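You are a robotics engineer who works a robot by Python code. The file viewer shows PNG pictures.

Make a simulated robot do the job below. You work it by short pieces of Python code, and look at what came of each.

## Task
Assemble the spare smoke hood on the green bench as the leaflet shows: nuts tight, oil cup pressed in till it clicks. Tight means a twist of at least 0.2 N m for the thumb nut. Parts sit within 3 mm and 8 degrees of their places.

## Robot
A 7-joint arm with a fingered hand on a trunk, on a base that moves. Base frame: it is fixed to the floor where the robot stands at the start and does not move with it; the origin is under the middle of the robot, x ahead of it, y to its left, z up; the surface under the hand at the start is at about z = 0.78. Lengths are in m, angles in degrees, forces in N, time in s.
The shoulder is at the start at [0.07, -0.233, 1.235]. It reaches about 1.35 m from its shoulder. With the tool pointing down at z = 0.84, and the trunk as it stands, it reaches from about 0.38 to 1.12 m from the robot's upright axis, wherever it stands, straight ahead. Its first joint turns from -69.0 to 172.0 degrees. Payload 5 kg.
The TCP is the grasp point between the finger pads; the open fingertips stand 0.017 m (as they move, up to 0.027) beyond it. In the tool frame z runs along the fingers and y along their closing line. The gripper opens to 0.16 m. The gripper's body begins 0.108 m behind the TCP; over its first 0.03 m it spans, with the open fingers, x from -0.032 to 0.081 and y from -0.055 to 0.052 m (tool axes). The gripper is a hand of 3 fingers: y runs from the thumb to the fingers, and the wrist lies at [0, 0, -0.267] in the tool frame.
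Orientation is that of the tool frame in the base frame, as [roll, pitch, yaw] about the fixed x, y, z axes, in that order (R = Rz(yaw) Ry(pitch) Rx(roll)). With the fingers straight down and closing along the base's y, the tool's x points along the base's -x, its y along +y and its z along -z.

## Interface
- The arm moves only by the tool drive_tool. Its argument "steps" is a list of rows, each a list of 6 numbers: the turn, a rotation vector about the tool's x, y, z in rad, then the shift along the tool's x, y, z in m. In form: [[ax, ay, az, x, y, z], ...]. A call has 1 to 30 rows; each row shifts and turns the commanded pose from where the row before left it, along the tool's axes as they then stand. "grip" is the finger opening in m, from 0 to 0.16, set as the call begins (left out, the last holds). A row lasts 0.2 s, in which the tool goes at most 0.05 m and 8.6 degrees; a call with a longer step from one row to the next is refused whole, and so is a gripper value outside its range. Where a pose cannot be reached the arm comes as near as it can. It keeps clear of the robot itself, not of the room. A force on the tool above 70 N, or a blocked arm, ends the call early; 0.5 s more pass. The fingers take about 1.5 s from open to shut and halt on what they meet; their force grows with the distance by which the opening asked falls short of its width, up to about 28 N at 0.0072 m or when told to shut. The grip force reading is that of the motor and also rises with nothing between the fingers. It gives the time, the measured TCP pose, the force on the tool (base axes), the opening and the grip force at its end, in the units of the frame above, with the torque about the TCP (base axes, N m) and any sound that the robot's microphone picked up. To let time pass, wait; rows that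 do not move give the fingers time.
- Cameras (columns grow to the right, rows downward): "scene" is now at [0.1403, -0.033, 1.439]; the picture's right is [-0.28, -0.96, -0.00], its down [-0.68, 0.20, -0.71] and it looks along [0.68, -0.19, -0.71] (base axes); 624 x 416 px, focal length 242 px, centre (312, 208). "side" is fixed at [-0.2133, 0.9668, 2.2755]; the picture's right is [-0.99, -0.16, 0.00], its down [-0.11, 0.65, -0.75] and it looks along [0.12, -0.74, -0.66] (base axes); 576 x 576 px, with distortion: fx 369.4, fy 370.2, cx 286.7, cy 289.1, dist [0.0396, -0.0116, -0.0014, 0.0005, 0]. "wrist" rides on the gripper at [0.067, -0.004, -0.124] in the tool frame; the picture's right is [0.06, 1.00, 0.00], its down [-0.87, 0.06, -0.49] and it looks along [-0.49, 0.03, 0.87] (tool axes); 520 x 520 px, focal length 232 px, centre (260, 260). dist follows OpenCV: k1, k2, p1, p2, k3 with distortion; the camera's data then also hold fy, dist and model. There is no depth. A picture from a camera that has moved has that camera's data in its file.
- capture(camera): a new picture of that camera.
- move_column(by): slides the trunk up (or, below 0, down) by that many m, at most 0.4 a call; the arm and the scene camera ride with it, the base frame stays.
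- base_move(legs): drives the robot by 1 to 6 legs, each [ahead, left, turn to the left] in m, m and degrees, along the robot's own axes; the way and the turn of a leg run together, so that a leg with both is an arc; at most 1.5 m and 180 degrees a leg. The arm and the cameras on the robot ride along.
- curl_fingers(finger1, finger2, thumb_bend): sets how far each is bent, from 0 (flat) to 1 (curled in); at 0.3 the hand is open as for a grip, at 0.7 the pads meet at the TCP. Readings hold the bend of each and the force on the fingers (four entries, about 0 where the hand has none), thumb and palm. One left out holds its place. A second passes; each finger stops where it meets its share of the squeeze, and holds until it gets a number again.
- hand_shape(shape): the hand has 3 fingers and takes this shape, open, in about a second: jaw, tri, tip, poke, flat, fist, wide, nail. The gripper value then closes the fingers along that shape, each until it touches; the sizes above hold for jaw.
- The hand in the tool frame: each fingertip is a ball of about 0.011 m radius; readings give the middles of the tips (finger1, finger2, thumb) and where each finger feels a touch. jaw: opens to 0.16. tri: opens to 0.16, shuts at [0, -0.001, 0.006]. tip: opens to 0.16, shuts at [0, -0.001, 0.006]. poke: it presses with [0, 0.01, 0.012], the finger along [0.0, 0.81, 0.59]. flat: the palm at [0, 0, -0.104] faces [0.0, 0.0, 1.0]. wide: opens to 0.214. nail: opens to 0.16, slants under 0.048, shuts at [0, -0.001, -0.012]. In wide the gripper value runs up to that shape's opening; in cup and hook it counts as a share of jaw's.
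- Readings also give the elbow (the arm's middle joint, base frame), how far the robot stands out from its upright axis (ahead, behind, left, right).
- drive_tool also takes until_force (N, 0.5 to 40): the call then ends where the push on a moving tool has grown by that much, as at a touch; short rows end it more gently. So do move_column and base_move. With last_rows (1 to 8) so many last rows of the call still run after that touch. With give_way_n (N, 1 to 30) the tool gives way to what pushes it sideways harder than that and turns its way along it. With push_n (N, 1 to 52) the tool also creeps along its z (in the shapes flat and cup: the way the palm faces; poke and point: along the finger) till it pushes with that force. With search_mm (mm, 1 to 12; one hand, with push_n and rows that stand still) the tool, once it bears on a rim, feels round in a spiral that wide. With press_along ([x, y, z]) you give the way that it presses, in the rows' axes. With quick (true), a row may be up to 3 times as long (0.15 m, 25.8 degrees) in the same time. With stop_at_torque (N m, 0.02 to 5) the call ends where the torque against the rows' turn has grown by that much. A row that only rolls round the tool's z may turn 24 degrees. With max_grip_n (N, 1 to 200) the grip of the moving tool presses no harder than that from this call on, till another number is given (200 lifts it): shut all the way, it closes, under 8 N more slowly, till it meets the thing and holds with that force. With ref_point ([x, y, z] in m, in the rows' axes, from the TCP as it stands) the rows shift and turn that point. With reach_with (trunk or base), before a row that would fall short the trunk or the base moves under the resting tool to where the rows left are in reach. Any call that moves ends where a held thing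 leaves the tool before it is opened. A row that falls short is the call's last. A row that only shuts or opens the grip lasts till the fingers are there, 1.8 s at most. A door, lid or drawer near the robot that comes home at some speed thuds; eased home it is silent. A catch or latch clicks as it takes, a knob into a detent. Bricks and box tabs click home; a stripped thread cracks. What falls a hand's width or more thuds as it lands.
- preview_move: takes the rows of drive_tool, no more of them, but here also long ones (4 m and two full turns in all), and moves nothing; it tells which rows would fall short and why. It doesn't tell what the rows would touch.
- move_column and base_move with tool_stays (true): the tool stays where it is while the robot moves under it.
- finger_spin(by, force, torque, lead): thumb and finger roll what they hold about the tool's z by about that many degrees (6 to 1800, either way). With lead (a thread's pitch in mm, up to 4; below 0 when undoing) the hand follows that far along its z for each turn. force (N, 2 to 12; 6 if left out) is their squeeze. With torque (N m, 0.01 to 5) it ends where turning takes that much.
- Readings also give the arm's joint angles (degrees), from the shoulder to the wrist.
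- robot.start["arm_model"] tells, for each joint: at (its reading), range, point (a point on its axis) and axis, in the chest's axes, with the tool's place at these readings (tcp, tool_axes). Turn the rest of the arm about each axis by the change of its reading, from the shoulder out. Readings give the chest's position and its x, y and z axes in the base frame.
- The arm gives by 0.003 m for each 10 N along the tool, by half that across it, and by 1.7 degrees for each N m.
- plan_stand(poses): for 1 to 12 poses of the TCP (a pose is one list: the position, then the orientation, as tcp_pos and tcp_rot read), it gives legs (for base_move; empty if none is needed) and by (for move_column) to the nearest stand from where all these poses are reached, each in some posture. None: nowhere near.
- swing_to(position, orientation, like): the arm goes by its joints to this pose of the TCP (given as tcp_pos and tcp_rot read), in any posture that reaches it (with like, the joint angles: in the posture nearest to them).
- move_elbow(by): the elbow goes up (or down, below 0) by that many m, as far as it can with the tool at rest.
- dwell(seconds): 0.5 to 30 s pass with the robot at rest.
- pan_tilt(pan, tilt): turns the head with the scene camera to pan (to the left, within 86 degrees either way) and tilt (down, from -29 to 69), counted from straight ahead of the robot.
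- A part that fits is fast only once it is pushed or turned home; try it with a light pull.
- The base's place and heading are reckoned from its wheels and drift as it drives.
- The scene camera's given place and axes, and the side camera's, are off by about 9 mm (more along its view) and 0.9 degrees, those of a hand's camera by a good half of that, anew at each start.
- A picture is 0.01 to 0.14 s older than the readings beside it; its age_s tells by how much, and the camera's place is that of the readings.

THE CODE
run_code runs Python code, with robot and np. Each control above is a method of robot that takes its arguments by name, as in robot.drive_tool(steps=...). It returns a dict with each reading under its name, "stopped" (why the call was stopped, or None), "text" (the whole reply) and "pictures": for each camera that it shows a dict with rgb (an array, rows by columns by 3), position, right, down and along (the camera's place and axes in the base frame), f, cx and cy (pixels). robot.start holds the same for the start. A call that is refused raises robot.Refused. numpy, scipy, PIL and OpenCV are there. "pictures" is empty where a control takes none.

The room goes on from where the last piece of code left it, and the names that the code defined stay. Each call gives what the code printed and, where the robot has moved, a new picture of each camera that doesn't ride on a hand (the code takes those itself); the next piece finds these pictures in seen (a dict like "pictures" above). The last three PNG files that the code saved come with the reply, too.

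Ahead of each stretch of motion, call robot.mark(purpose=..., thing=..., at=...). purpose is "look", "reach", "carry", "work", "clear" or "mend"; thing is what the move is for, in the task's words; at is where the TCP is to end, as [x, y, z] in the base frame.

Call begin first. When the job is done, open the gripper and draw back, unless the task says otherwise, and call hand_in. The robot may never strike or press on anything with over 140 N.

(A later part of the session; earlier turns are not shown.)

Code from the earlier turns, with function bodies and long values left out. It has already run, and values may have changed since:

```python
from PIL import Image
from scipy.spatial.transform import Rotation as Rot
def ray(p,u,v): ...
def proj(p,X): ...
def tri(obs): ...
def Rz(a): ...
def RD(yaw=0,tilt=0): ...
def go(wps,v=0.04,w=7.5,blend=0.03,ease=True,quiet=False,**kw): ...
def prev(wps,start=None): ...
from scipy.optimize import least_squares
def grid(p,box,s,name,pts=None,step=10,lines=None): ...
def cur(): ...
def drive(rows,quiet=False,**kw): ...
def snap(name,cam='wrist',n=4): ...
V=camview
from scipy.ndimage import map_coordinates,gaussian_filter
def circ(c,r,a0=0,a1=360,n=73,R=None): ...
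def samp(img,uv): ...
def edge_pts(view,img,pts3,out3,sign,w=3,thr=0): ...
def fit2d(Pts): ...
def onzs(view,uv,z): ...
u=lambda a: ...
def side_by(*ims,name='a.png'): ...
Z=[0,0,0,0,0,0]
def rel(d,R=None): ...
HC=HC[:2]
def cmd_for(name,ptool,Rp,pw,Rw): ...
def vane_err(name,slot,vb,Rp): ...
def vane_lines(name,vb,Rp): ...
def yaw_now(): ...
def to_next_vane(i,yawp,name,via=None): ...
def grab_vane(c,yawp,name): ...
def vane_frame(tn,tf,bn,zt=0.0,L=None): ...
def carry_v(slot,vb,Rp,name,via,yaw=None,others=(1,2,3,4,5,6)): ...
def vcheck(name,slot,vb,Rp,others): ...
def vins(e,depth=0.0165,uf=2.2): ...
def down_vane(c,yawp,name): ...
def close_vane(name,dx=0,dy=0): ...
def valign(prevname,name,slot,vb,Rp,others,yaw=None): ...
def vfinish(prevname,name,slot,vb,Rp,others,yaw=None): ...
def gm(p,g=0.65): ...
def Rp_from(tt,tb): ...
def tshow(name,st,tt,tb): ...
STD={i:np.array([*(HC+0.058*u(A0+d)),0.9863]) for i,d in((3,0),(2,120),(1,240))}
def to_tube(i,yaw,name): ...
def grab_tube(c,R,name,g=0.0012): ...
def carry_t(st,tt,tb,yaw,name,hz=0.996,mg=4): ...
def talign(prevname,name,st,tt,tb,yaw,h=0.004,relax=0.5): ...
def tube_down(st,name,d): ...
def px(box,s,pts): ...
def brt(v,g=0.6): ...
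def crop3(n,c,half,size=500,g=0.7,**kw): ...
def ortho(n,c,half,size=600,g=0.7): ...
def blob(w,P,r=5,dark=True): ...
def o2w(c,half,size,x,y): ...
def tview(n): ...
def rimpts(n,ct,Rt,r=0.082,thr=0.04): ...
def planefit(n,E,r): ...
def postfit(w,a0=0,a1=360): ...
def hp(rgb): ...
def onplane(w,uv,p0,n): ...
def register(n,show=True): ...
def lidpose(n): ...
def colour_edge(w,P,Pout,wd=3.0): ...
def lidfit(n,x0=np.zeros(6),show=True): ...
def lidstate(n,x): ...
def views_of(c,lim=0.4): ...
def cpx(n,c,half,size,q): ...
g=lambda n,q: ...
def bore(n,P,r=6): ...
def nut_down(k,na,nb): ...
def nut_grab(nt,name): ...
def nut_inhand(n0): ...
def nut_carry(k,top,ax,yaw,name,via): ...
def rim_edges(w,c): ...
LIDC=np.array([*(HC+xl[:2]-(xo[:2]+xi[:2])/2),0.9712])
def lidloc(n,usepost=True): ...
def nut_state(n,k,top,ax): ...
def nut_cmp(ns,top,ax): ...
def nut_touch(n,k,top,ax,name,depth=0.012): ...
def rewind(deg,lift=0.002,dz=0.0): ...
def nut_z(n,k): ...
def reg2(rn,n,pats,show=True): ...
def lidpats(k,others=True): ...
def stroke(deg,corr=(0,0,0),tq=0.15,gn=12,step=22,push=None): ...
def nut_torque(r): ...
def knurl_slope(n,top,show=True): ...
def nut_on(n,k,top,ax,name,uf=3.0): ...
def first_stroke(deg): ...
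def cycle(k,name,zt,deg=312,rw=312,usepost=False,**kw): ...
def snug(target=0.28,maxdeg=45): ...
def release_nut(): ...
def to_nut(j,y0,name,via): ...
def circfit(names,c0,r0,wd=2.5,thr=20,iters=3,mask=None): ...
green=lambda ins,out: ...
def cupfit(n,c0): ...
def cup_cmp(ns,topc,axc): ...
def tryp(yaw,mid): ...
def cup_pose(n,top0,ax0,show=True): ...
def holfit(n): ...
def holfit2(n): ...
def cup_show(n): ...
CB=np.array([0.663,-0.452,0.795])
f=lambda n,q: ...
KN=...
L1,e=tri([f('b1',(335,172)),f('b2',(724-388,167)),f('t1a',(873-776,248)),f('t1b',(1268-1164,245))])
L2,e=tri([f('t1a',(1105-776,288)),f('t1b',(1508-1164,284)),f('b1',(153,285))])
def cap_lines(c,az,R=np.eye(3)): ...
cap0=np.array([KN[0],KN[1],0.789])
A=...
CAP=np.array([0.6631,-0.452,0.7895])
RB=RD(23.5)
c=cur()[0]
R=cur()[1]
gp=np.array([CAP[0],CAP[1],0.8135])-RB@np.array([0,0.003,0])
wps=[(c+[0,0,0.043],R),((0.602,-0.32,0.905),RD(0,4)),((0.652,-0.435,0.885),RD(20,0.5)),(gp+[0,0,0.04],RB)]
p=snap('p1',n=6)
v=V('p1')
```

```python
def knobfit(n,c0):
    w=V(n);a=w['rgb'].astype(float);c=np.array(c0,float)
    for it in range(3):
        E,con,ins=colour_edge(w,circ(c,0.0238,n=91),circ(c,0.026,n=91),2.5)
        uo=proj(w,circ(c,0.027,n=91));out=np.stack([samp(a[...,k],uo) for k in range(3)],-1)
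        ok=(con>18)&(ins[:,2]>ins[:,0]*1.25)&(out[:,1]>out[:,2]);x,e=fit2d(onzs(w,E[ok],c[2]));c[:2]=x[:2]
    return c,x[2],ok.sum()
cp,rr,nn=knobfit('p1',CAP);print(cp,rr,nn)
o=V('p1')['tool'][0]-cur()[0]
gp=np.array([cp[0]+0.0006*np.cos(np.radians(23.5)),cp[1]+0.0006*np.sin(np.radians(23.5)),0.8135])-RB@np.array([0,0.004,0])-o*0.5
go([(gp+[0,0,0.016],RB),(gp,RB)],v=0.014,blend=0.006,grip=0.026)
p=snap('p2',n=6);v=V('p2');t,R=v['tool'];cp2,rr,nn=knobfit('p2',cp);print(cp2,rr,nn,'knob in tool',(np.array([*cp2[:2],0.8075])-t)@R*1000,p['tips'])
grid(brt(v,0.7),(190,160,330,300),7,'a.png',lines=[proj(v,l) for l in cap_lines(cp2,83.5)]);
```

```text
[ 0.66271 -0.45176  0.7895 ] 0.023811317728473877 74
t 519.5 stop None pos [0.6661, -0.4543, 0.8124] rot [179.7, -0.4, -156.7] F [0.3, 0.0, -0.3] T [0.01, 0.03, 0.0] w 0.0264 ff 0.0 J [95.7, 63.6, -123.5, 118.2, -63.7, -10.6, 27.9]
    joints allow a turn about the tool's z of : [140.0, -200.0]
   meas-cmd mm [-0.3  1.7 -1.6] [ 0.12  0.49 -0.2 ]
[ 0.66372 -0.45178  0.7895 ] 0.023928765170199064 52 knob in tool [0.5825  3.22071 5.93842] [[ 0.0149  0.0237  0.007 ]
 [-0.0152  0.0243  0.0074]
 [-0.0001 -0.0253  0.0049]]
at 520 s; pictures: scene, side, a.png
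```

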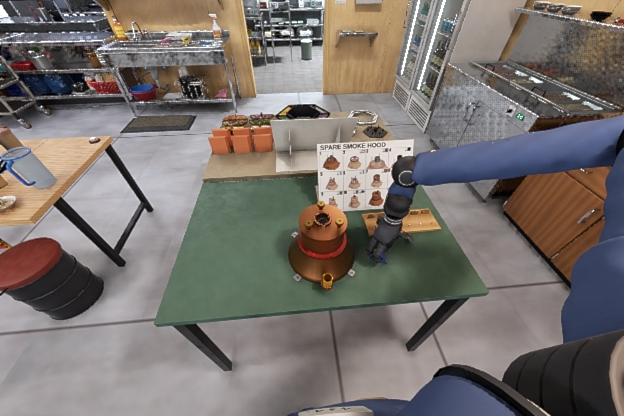

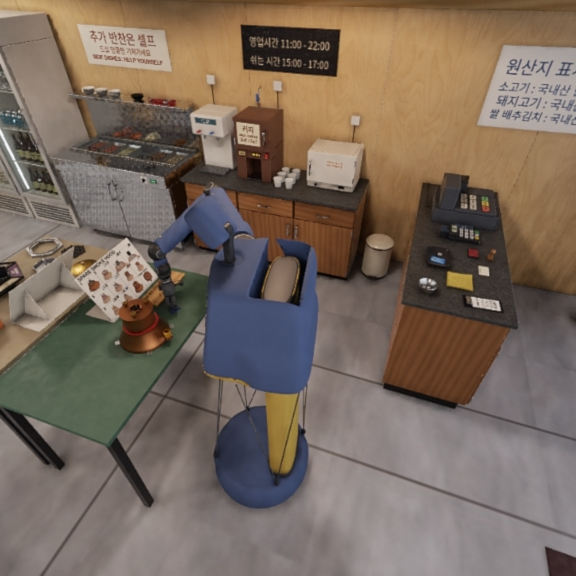

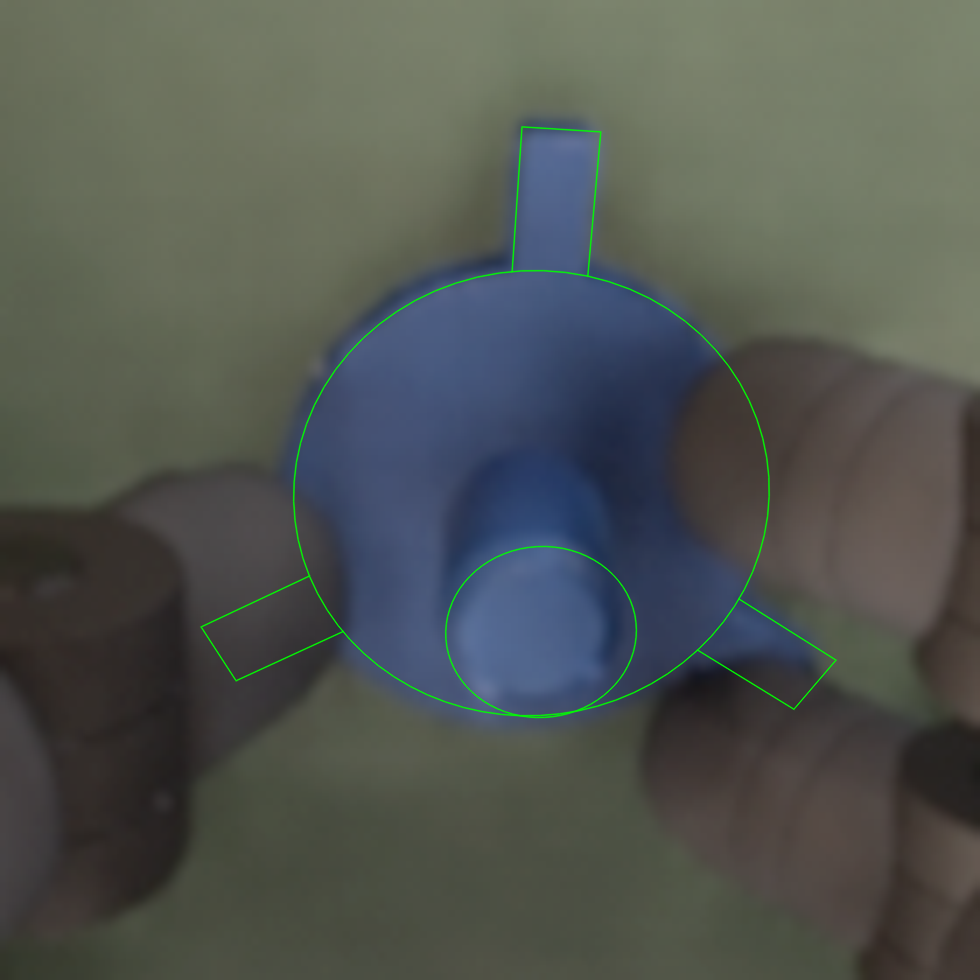

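```python
r=drive([[0,0,0,0.0003,-0.001,0],Z,Z,Z,Z],grip=0.001,max_grip_n=6)
for i in range(3):
    if r['finger_force']<3.5: r=drive([Z,Z,Z])
print(r['fingertips'],r['finger forces'],r.get('touch'))
snap('p3',n=6)
if r['finger_force']>=3.5:
    robot.mark(purpose='carry',thing='blue cap',at=[*HC,1.003])
    r=go([rel([0,0,0.035])],v=0.016)
    print(r['fingertips'],r['finger forces'],r.get('touch'))
snap('p4',n=6)
side_by(*[grid(brt(V(n),0.7),(205,165,320,285),6.5,None) for n in ['p3','p4']])
```

```text
t 521.0 stop None pos [0.6651, -0.4543, 0.8129] rot [179.7, -0.4, -156.7] F [0.0, -0.3, -0.1] T [0.01, 0.02, -0.03] w 0.0053 ff 4.4 J [95.7, 63.7, -123.5, 118.1, -63.6, -10.7, 27.8]
    mean force : [-0.23, -0.28, -0.01]
    touch : [[0.0077, 0.0067, 0.0063], [-0.0053, 0.0071, 0.0058], [0.0014, -0.0046, 0.0047]]
    joints allow a turn about the tool's z of : [140.0, -200.0]
   meas-cmd mm [-1.4  2.7 -1.1] [ 0.12  0.49 -0.2 ]
[[0.0145, 0.0125, 0.0059], [-0.0146, 0.01, 0.0065], [0.0002, -0.016, 0.0038]] [2.5, 0.9, 0.0, 0.0, 3.0, 0.0] [[0.0077, 0.0067, 0.0063], [-0.0053, 0.0071, 0.0058], [0.0014, -0.0046, 0.0047]]
t 522.1 stop None pos [0.6638, -0.454, 0.8471] rot [180.0, -0.4, -156.7] F [-0.8, 0.0, -0.2] T [-0.01, 0.01, -0.01] w 0.0038 ff 5.4 J [98.4, 65.1, -121.3, 120.5, -68.1, -8.8, 29.4]
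    touch : [[0.0081, 0.0073, 0.0062], [-0.0059, 0.0058, 0.0064], [0.0014, -0.0037, 0.0047]]
    joints allow a turn about the tool's z of : [140.0, -200.0]
   meas-cmd mm [-2.7  3.  -1.9] [-0.16  0.37 -0.2 ]
[[0.0145, 0.0125, 0.0059], [-0.0149, 0.0084, 0.0058], [-0.0003, -0.0134, 0.0043]] [3.3, 1.4, 0.0, 0.1, 4.4, 0.0] [[0.0081, 0.0073, 0.0062], [-0.0059, 0.0058, 0.0064], [0.0014, -0.0037, 0.0047]]
at 522 s; pictures: scene, side, a.png
```

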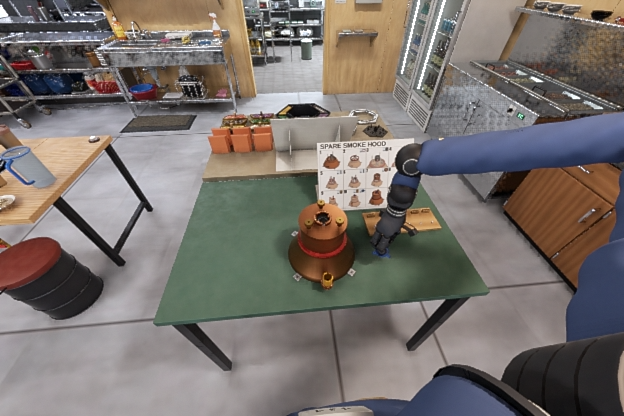

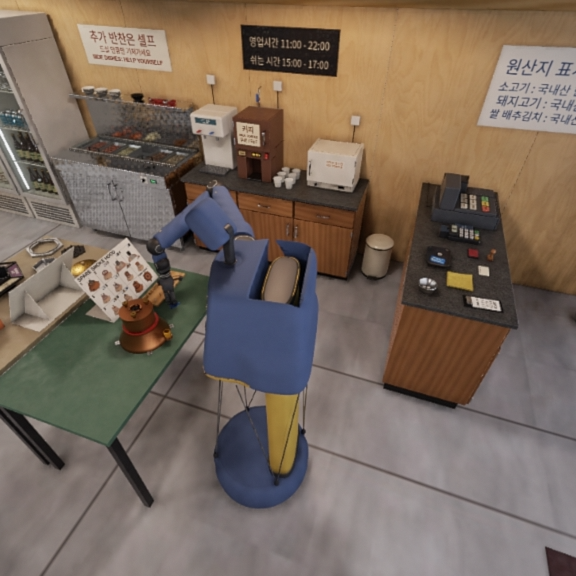

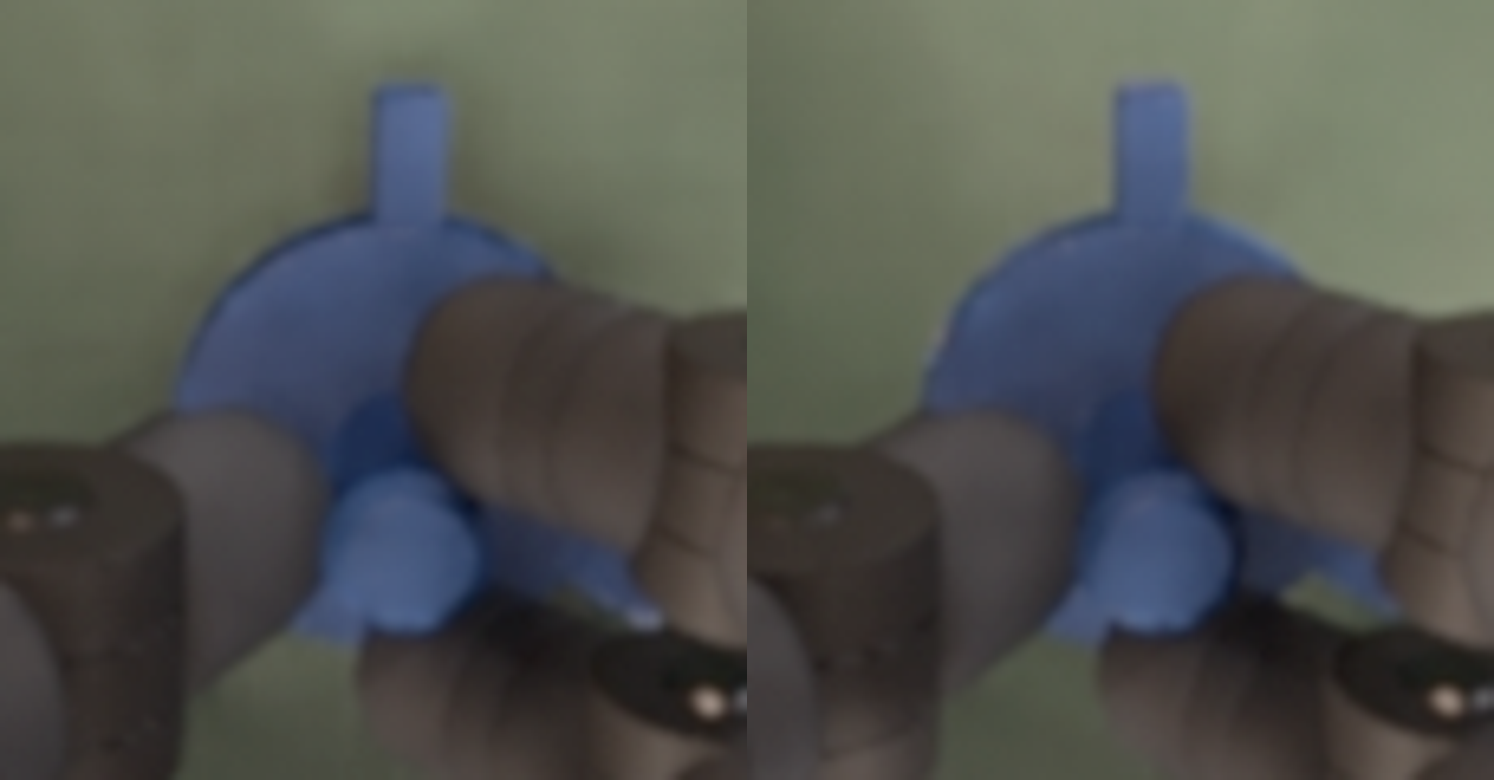

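```python
def cap_pose(n,c0,R0,fixtilt=False,show=True):
    # c0: disc top centre in tool frame, R0: cap frame in tool frame (x = lug toward camera, z = up)
    tv=tview(n);a=tv['rgb'].astype(float);blue=gaussian_filter((a[...,2]-0.5*(a[...,0]+a[...,1]))/(a.sum(2)+30)*300,0.5)
    x=np.zeros(6);o=tv['position'];lum=gaussian_filter(a.sum(2),0.6)
    for it in range(4):
        c=c0+x[:3];R=Rot.from_rotvec(x[3:]).as_matrix()@R0;W=lambda P:c+np.array(P)@R.T
        arcs=[edge_pts(tv,blue,W(circ([0,0,-0.008],0.0237,a0,a1,m)),W(circ([0,0,-0.008],0.026,a0,a1,m)),-1,w=2.5,thr=3) for a0,a1,m in[(14,42,12),(-42,-14,12)]]
        sgn=1 if (R[:,1][1]<0) else -1
        arc2=edge_pts(tv,blue,W(circ([0,0,-0.006],0.0237,sgn*45,sgn*72,12)),W(circ([0,0,-0.006],0.026,sgn*45,sgn*72,12)),-1,w=2.5,thr=3)
        xs=np.linspace(0.028,0.0345,8);lug=[]
        for sy in(1,-1):
            P=np.stack([xs,0*xs+sy*0.0035,0*xs-0.002],1);lug.append(edge_pts(tv,blue,W(P),W(P+[0,sy*0.002,0]),-1,w=2.5,thr=3))
        ys=np.linspace(-0.002,0.002,5);P=np.stack([0*ys+0.036,ys,0*ys-0.008],1);tip=edge_pts(tv,blue,W(P),W(P+[0.002,0,0]),-1,w=2.5,thr=3)
        kn=np.vstack([edge_pts(tv,lum,W(circ([0,0,0.0252],0.0072,a0,a1,m)),W(circ([0,0,0.0252],0.009,a0,a1,m)),-1,w=2.5,thr=5) for a0,a1,m in[(-60,50,16),(150,260,16)]])
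        DD=lambda E:np.array([ray(tv,*q)[1] for q in E]).reshape(-1,3)
        Da,Da2,Dl0,Dl1,Dt,Dk=DD(np.vstack(arcs)),DD(arc2),DD(lug[0]),DD(lug[1]),DD(tip),DD(kn)
        def f(y):
            c=c0+y[:3];R=Rot.from_rotvec(y[3:6]).as_matrix()@R0;nn=R[:,2]
            hit=lambda D,z:(o+D*(((c+nn*z-o)@nn)/(D@nn))[:,None]-c)@R
            r=[np.linalg.norm(hit(Da,-0.008)[:,:2],axis=1)-0.0238,np.linalg.norm(hit(Da2,-0.006)[:,:2],axis=1)-0.0238,hit(Dl0,-0.002)[:,1]-y[6],hit(Dl1,-0.002)[:,1]+y[6],hit(Dt,-0.008)[:,0]-0.036,
               np.linalg.norm(hit(Dk,0.0252)[:,:2],axis=1)-y[7],[y[2]*2,(y[7]-0.0072)*2],y[3:5]*(10 if fixtilt else 0.003)]
            return np.concatenate(r)
        s=least_squares(f,[*x,0.0035,0.0072],loss='soft_l1',f_scale=0.0002,x_scale=[1e-3]*3+[.02]*3+[1e-3]*2);x=s.x[:6]
    c=c0+x[:3];R=Rot.from_rotvec(x[3:]).as_matrix()@R0
    if show: print(n,'c',(c*1000).round(2),'rot',np.degrees(x[3:]).round(2),'lug hw,knob r',(s.x[6:]*1000).round(2),'res',round(np.median(abs(s.fun))*1000,3))
    return c,R,np.vstack(arcs+[arc2,tip,kn]+lug)
t,R=V('p3')['tool'];Rc0=R.T@Rz(203.5);cc0=R.T@(np.array([0,0,0.7895-t[2]]))+np.array([0.0005,0.0025,0])
cp3,Rp3,E3=cap_pose('p3',cc0,Rc0,True);cp3b,Rp3b,_=cap_pose('p3',cp3,Rp3);cp4,Rp4,E4=cap_pose('p4',cp3,Rp3)
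side_by(*[grid(brt(tview(n),0.7),(205,165,320,285),6.5,None,pts=E,lines=[proj(tview(n),l) for l in cap_lines(c_,0,R_)]) for n,E,c_,R_ in [('p3',E3,cp3,Rp3),('p4',E4,cp4,Rp4)]],name='b.png')
Rw=Rz(169.65)@Rp3.T
Rcmd=Rw@V('p4')['tool'][1].T@cur()[1]
tg=np.array([LIDC[0],LIDC[1],0.9832+0.008+0.011])-Rw@cp3;print(tg)
wps=[((0.668,-0.43,0.96),RD(16)),((0.70,-0.345,1.052),RD(2)),(tg+[0,0,0.026],Rcmd),(tg,Rcmd)]
pr=prev(wps)
if 'every row' in pr['text']:
    r=go(wps,v=0.034,w=6,blend=0.022)
    print(r['fingertips'],r['finger forces'],r.get('touch'))
    p=snap('p5',n=6);v=V('p5');print(v['tool'][0])
    grid(brt(v,0.7),(130,90,390,350),4,'a.png',lines=[proj(v,circ(LIDC,0.0821)),proj(v,circ(LIDC+[0,0,0.012],0.029))]);
```

```text
p3 c [-0.65  3.08 23.14] rot [-0.  -0.  -1.2] lug hw,knob r [3.82 7.32] res 0.177
p3 c [-0.64  3.22 23.07] rot [-1.58 -0.61 -0.37] lug hw,knob r [3.83 7.54] res 0.223
p4 c [-0.64  3.43 23.09] rot [-0.77  0.02 -1.64] lug hw,knob r [3.54 7.47] res 0.122
[ 0.74246 -0.24712  1.02532]
every row is in reach
fingertips at the last pose, as now bent (base frame): [[0.729, -0.232, 1.018], [0.758, -0.241, 1.018], [0.739, -0.26, 1.02]]
t 525.2 stop None pos [0.7407, -0.2453, 1.0243] rot [179.9, -0.3, 168.1] F [0.7, -0.2, -0.5] T [-0.01, -0.03, 0.02] w 0.0037 ff 6.6 J [113.2, 41.9, -116.9, 121.0, -72.0, 9.0, 88.3]
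    touch : [[0.0079, 0.0073, 0.0055], [-0.0063, 0.0066, 0.0061], [0.0, -0.0042, 0.005]]
    joints allow a turn about the tool's z of : [80.0, -260.0]
   meas-cmd mm [-1.8  1.8 -1. ] [-0.13  0.42 -0.38]
[[0.0145, 0.0125, 0.0059], [-0.0149, 0.0084, 0.0058], [-0.0003, -0.0134, 0.0043]] [3.8, 1.6, 0.0, 0.0, 4.3, 0.0] [[0.0079, 0.0073, 0.0055], [-0.0063, 0.0066, 0.0061], [0.0, -0.0042, 0.005]]
[ 0.74164 -0.24579  1.02389]
at 525 s; pictures: scene, side, b.png, a.png
```

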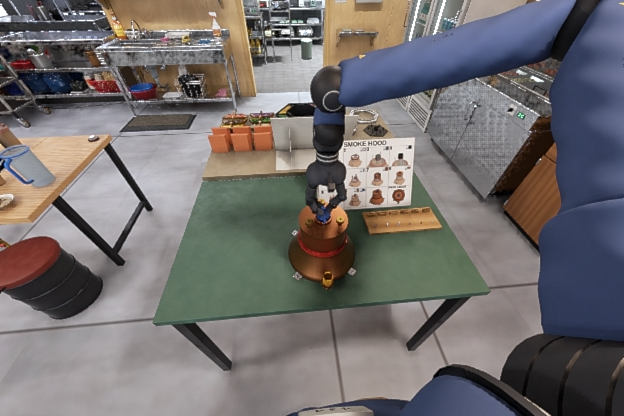

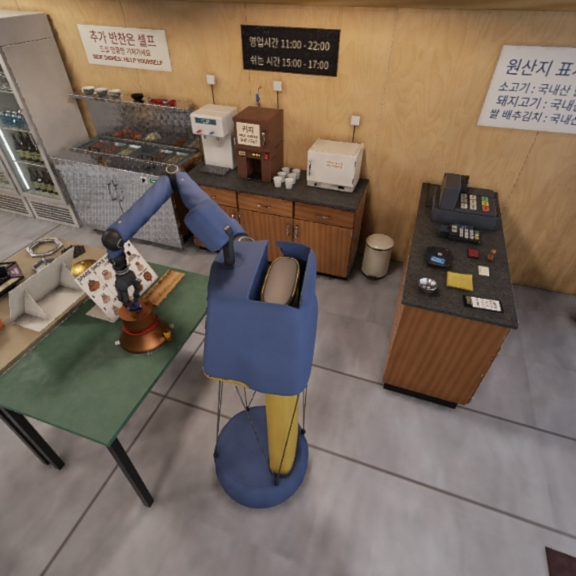

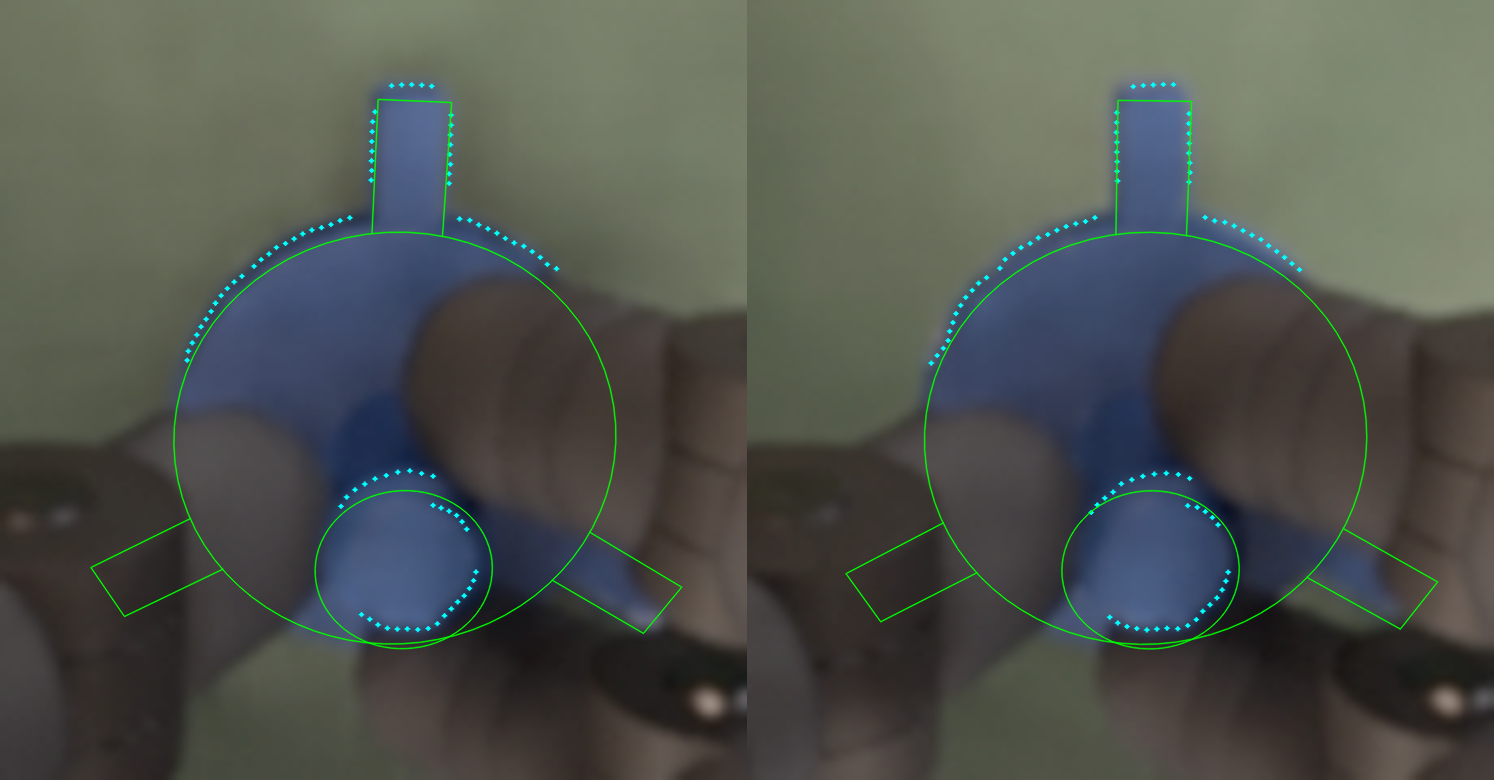

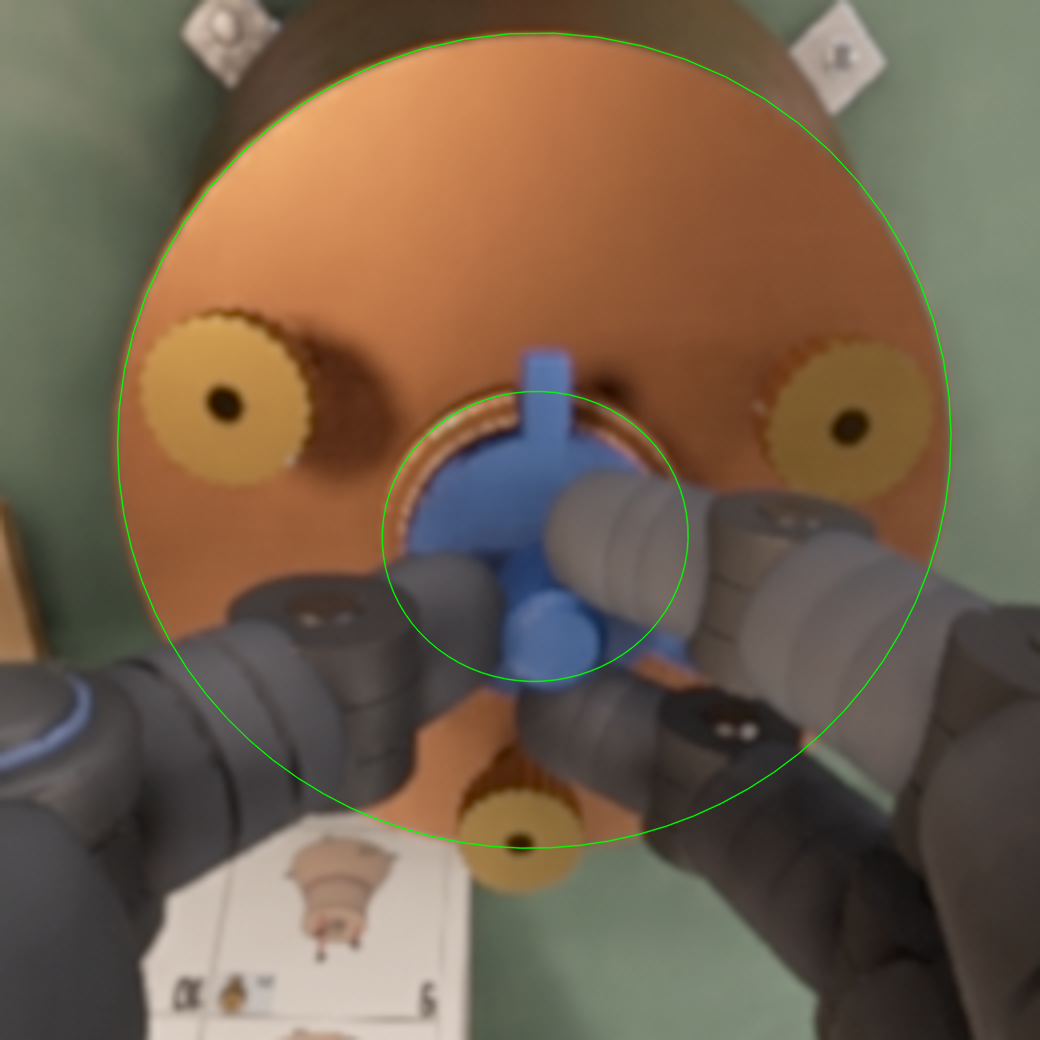

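```python
def rim_edges(w,c):
    E,con,ins=colour_edge(w,circ(c,0.0821,n=241),circ(c,0.085,n=241))
    a=w['rgb'].astype(float);uo=proj(w,circ(c,0.0846,n=241))
    inside=(uo[:,0]>3)&(uo[:,0]<517)&(uo[:,1]>3)&(uo[:,1]<517)
    out=np.stack([samp(a[...,k],np.clip(uo,1,518)) for k in range(3)],-1)
    ok=inside&(con>25)&(ins[:,0]>1.38*ins[:,1])&(ins[:,0]>70)&(((out[:,1]>=out[:,0]*0.97)&(out.sum(1)>130))|(E[:,1]<150))
    return E[ok]
def cap_state(n,c0,R0):
    lidloc(n,False);v=V(n);t,R=v['tool']
    c,Rc,E=cap_pose(n,c0,R0);b=t+R@(c-Rc[:,2]*0.008);W=R@Rc
    bs=[bore(n,np.array([*STD[i][:2],0.9985]),8) for i in (1,2)];d=bs[1]-bs[0];d0=STD[2]-STD[1]
    dy=np.degrees(np.arctan2(d[1],d[0])-np.arctan2(d0[1],d0[0]))
    print('bottom - ring top',((b-LIDC-[0,0,0.012])*1000).round(2),'lug az',np.degrees(np.arctan2(W[1,0],W[0,0])).round(2),'notch az',round(169.65+dy,2),'up',W[:,2].round(4),'bores',[(bs[j]-STD[i])[:2].round(4) for j,i in enumerate((1,2))])
    tv=tview(n)
    side_by(grid(brt(v,0.7),(215,165,315,265),7.5,None,pts=E,lines=[proj(v,circ(LIDC+[0,0,0.012],0.029)),proj(v,circ(LIDC+[0,0,0.012],0.0245))]),grid(brt(v,0.7),(215,165,315,265),7.5,None))
    return c,Rc,169.65+dy
cp5,Rp5,naz=cap_state('p5',cp4,Rp4)
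```

```text
lidloc p5 [-0.49  0.12 -0.49] 130 0.27
p5 c [-0.23  2.72 23.03] rot [1.97 0.46 0.78] lug hw,knob r [4.4  7.58] res 0.178
bottom - ring top [-1.89  0.89  9.17] lug az 170.32 notch az 169.71 up [0.0125 0.023  0.9997] bores [array([-0.0003, -0.0005]), array([-0.0004, -0.0004])]
at 525 s; pictures: a.png
```

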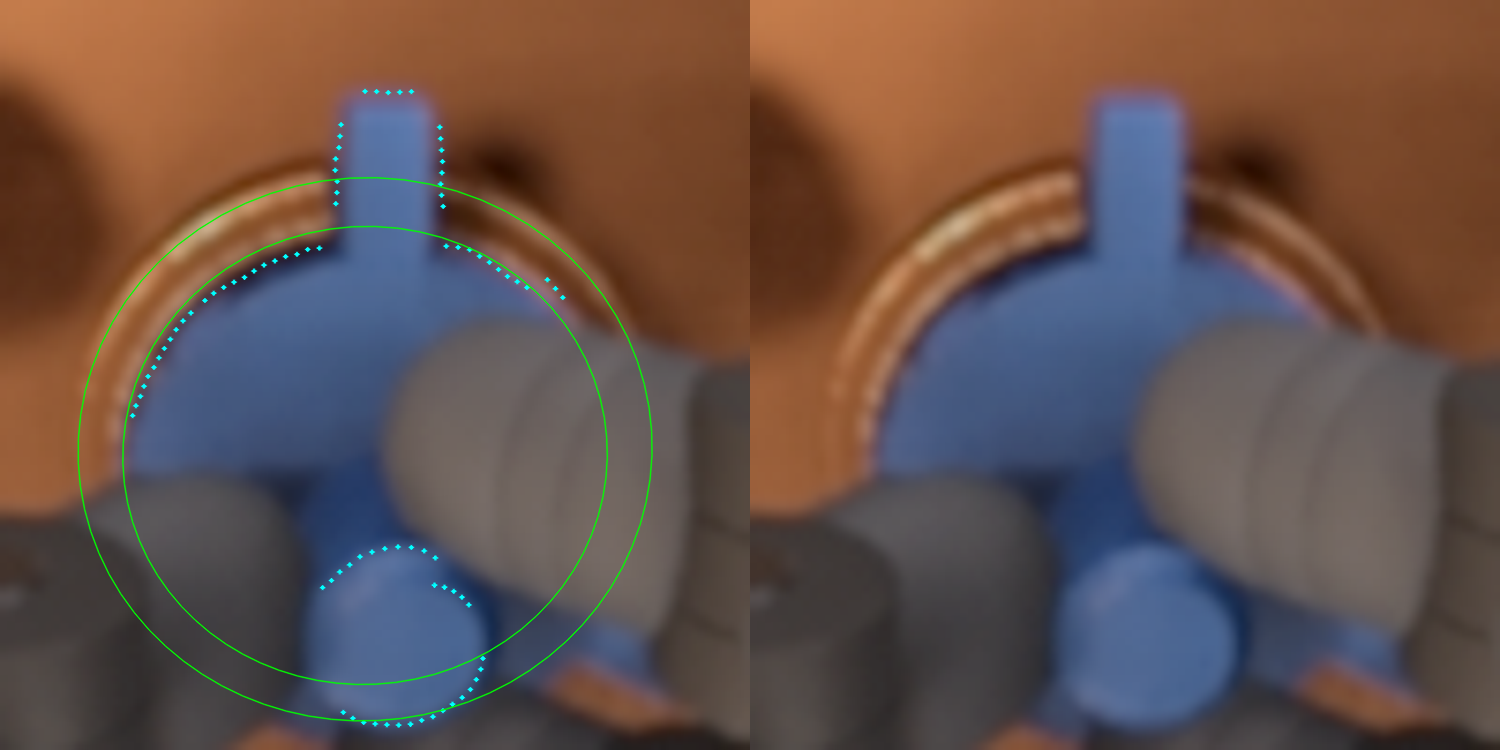

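```python
r=go([rel([0.0012,-0.0009,-0.007])],v=0.004,ease=False)
snap('p6',n=6);cp6,Rp6,naz=cap_state('p6',cp4,Rp4)
t,R=V('p6')['tool'];print('with p4 pose',(t+R@(cp4-Rp4[:,2]*0.008)-LIDC-[0,0,0.012])*1000)
```

```text
t 526.1 stop None pos [0.7429, -0.2452, 1.0168] rot [179.8, -0.3, 168.2] F [-0.5, 0.1, -0.3] T [-0.02, 0.04, 0.03] w 0.0037 ff 5.9 J [112.6, 41.9, -117.0, 120.7, -71.7, 8.5, 88.0]
    touch : [[0.0075, 0.0074, 0.0056], [-0.0066, 0.0058, 0.0058], [0.0005, -0.0045, 0.005]]
    joints allow a turn about the tool's z of : [80.0, -260.0]
   meas-cmd mm [-0.8  2.8 -1.5] [-0.03  0.4  -0.28]
lidloc p6 [-0.09 -0.72 -0.04] 134 0.25
p6 c [-0.22  2.49 23.04] rot [2.21 0.84 1.25] lug hw,knob r [4.38 7.63] res 0.126
bottom - ring top [-0.47  0.4   2.99] lug az 169.92 notch az 169.71 up [0.0193 0.0241 0.9995] bores [array([-0.0003, -0.0005]), array([-0.0004, -0.0003])]
with p4 pose [0.31401 1.50839 2.93477]
at 526 s; pictures: scene, side, a.png
```

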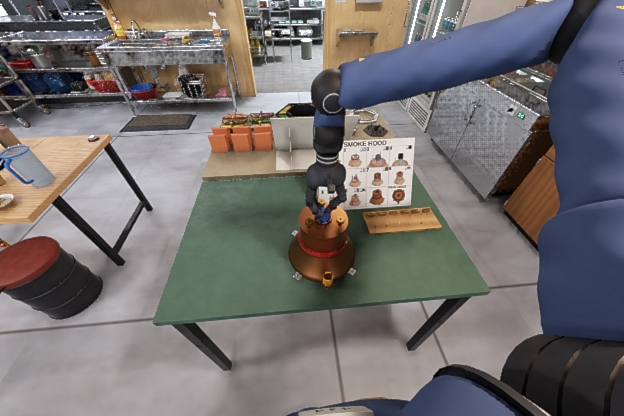

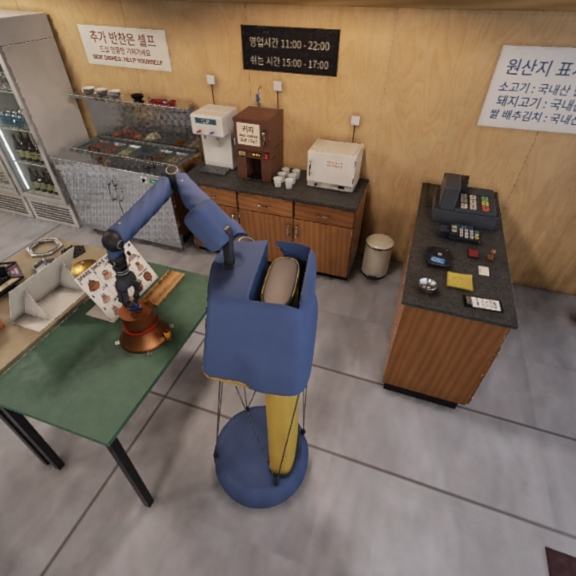

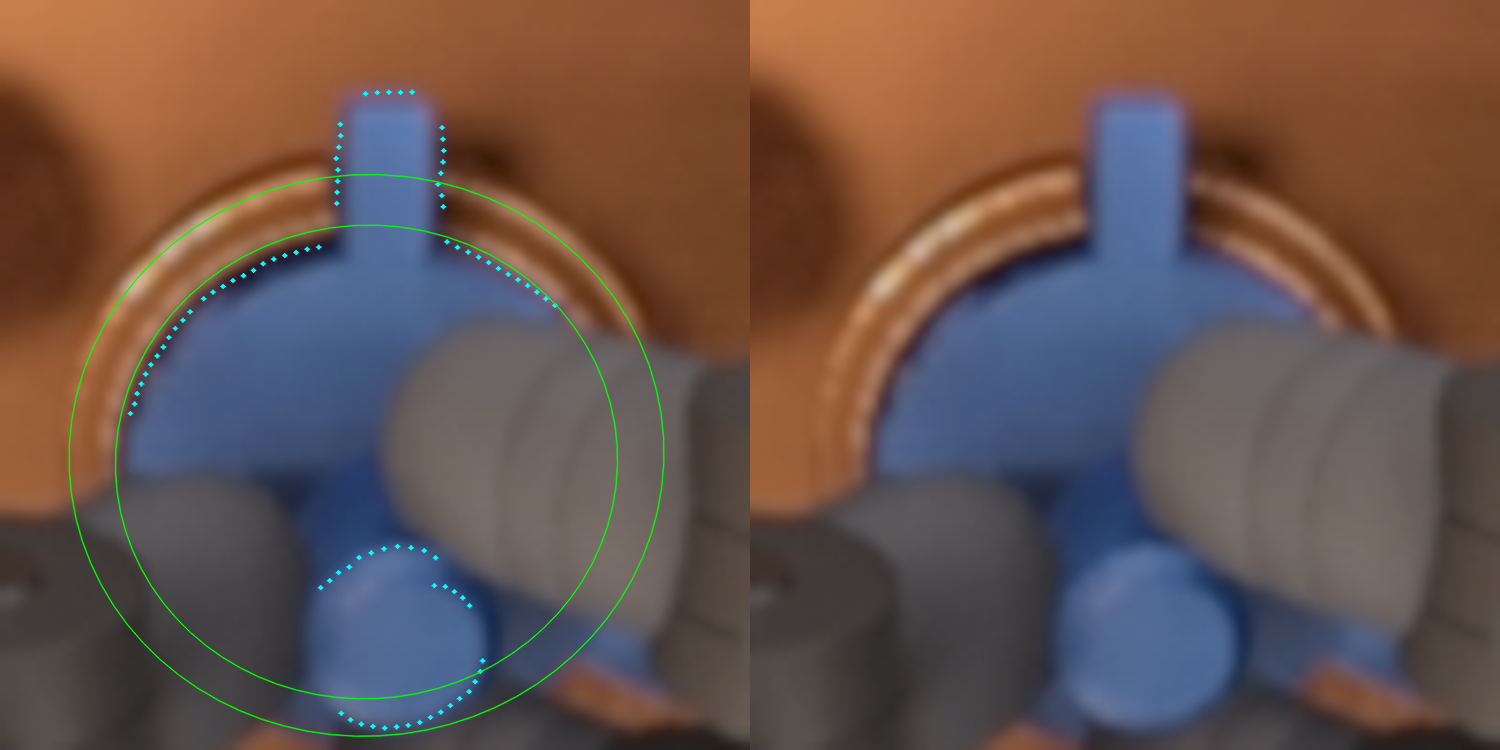

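```python
r=go([rel([0.0,-0.0009,-0.002]),rel([0.0,-0.0011,-0.019])],v=0.002,ease=False,blend=0,until_force=2.0)
print(r['fingertips'],r['finger forces'],r.get('touch'))
snap('p7',n=6);cp7,Rp7,naz=cap_state('p7',cp4,Rp4)
```

```text
t 528.4 stop stopped in row 9: the force on the tool changed by as much as was asked; the commanded pose now lies on the row's line, as far along as the tool got pos [0.7426, -0.248, 1.0044] rot [179.8, -0.3, 168.2] F [0.2, 0.5, 0.1] T [-0.02, 0.04, 0.0] w 0.0 ff 4.3 J [111.4, 42.0, -117.3, 120.5, -71.3, 7.2, 87.6]
    touch : [[0.0088, 0.0058, 0.005], [-0.008, 0.0052, 0.0048], [0.0002, -0.002, 0.0045]]
    joints allow a turn about the tool's z of : [80.0, -260.0]
    stopped in row 9 : the force on the tool changed by as much as was asked; the commanded pose now lies on the row's line, as far along as the tool got
[[0.0144, 0.0069, 0.0048], [-0.0154, 0.0064, 0.0051], [-0.0004, -0.0108, 0.0043]] [1.0, 1.2, 0.1, 0.0, 2.0, 0.0] [[0.0088, 0.0058, 0.005], [-0.008, 0.0052, 0.0048], [0.0002, -0.002, 0.0045]]
lidloc p7 [ 0.07 -0.61 -1.05] 129 0.3
p7 c [-2.13  5.05 23.08] rot [-0.66 -3.76 27.56] lug hw,knob r [0.51 6.92] res 0.174
bottom - ring top [  2.6    0.41 -10.71] lug az 143.51 notch az 169.72 up [-0.0682  0.0111  0.9976] bores [array([-0.0003, -0.0005]), array([-0.0004, -0.0004])]
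at 528 s; pictures: scene, side, a.png
```

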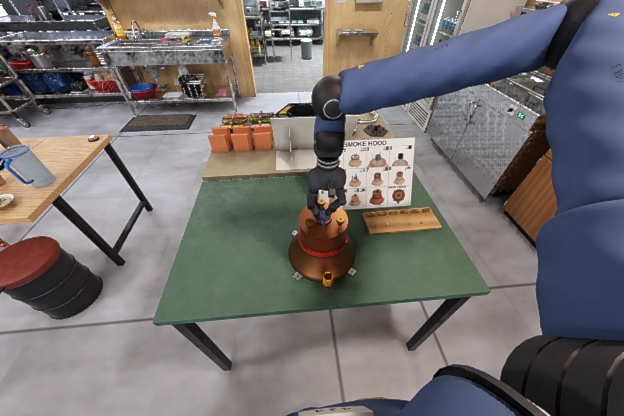

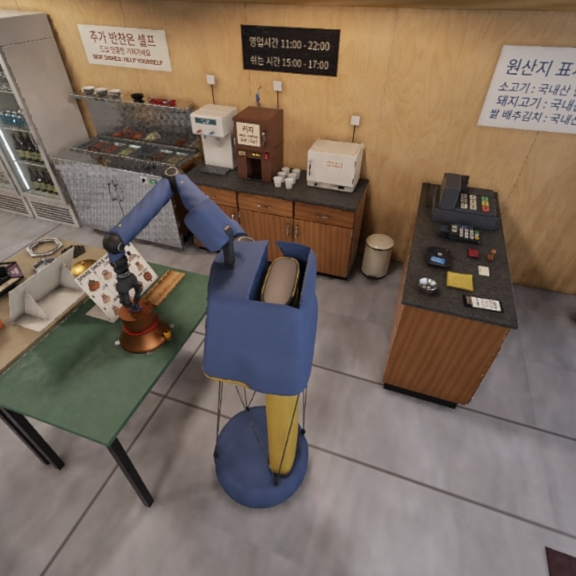

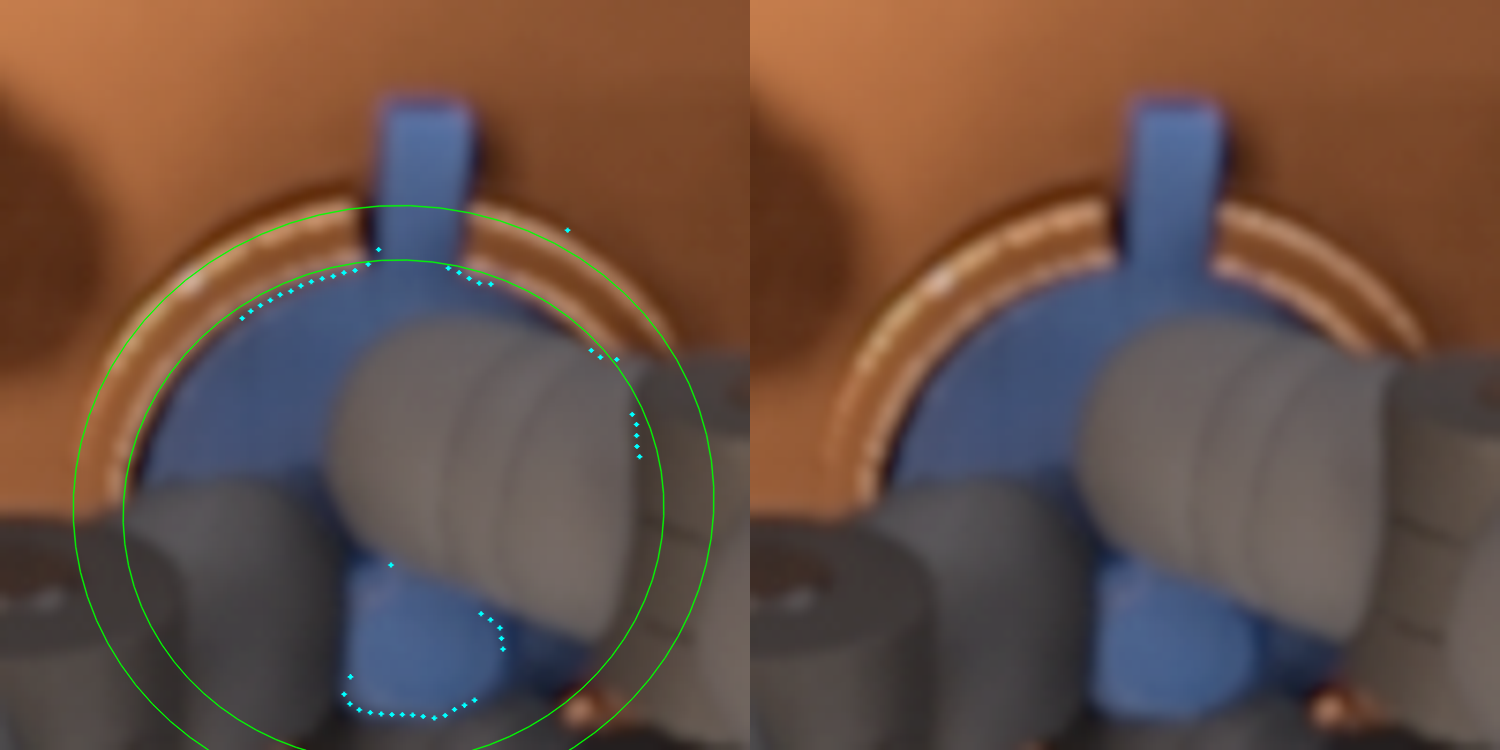

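```python
robot.mark(purpose='clear',thing='blue cap',at=[0.743,-0.247,1.07])
r=drive([Z],grip=0.024)
print(r.get('touch'))
r=go([rel([0,0,0.03]),rel([0,0,0.065])],v=0.025,grip=0.05)
snap('p8',n=8);lidloc('p8',False);v=V('p8')
c=np.array([*LIDC[:2],0.9792])
side_by(grid(brt(v,0.7),(195,135,335,275),5.5,None,lines=[proj(v,l) for l in cap_lines(c,169.65)]),grid(brt(v,0.7),(195,135,335,275),5.5,None))
grid(brt(v,0.8),(0,0,520,520),2,'b.png');
```

```text
t 529.6 stop None pos [0.7427, -0.2493, 1.0047] rot [179.8, -0.3, 168.2] F [-0.3, 0.8, -0.2] T [0.04, -0.01, 0.0] w 0.0246 ff 0.1 J [111.4, 42.1, -117.3, 120.6, -71.3, 7.2, 87.6]
    mean force : [0.15, -0.26, -0.03]
    joints allow a turn about the tool's z of : [80.0, -260.0]
   meas-cmd mm [ 0.1 -1.3  0.3] [0. 0. 0.]
None
t 531.0 stop None pos [0.7431, -0.2491, 1.0689] rot [179.8, -0.2, 168.2] F [0.3, 0.5, 0.3] T [0.02, 0.01, -0.01] w 0.0498 ff 0.0 J [118.6, 41.8, -118.3, 121.2, -72.0, 13.5, 88.0]
    joints allow a turn about the tool's z of : [80.0, -260.0]
   meas-cmd mm [ 0.5 -1.1 -0.5] [-0.02 -0.1   0.  ]
lidloc p8 [ 0.17 -0.17 -0.46] 139 0.3
at 531 s; pictures: scene, side, a.png, b.png
```

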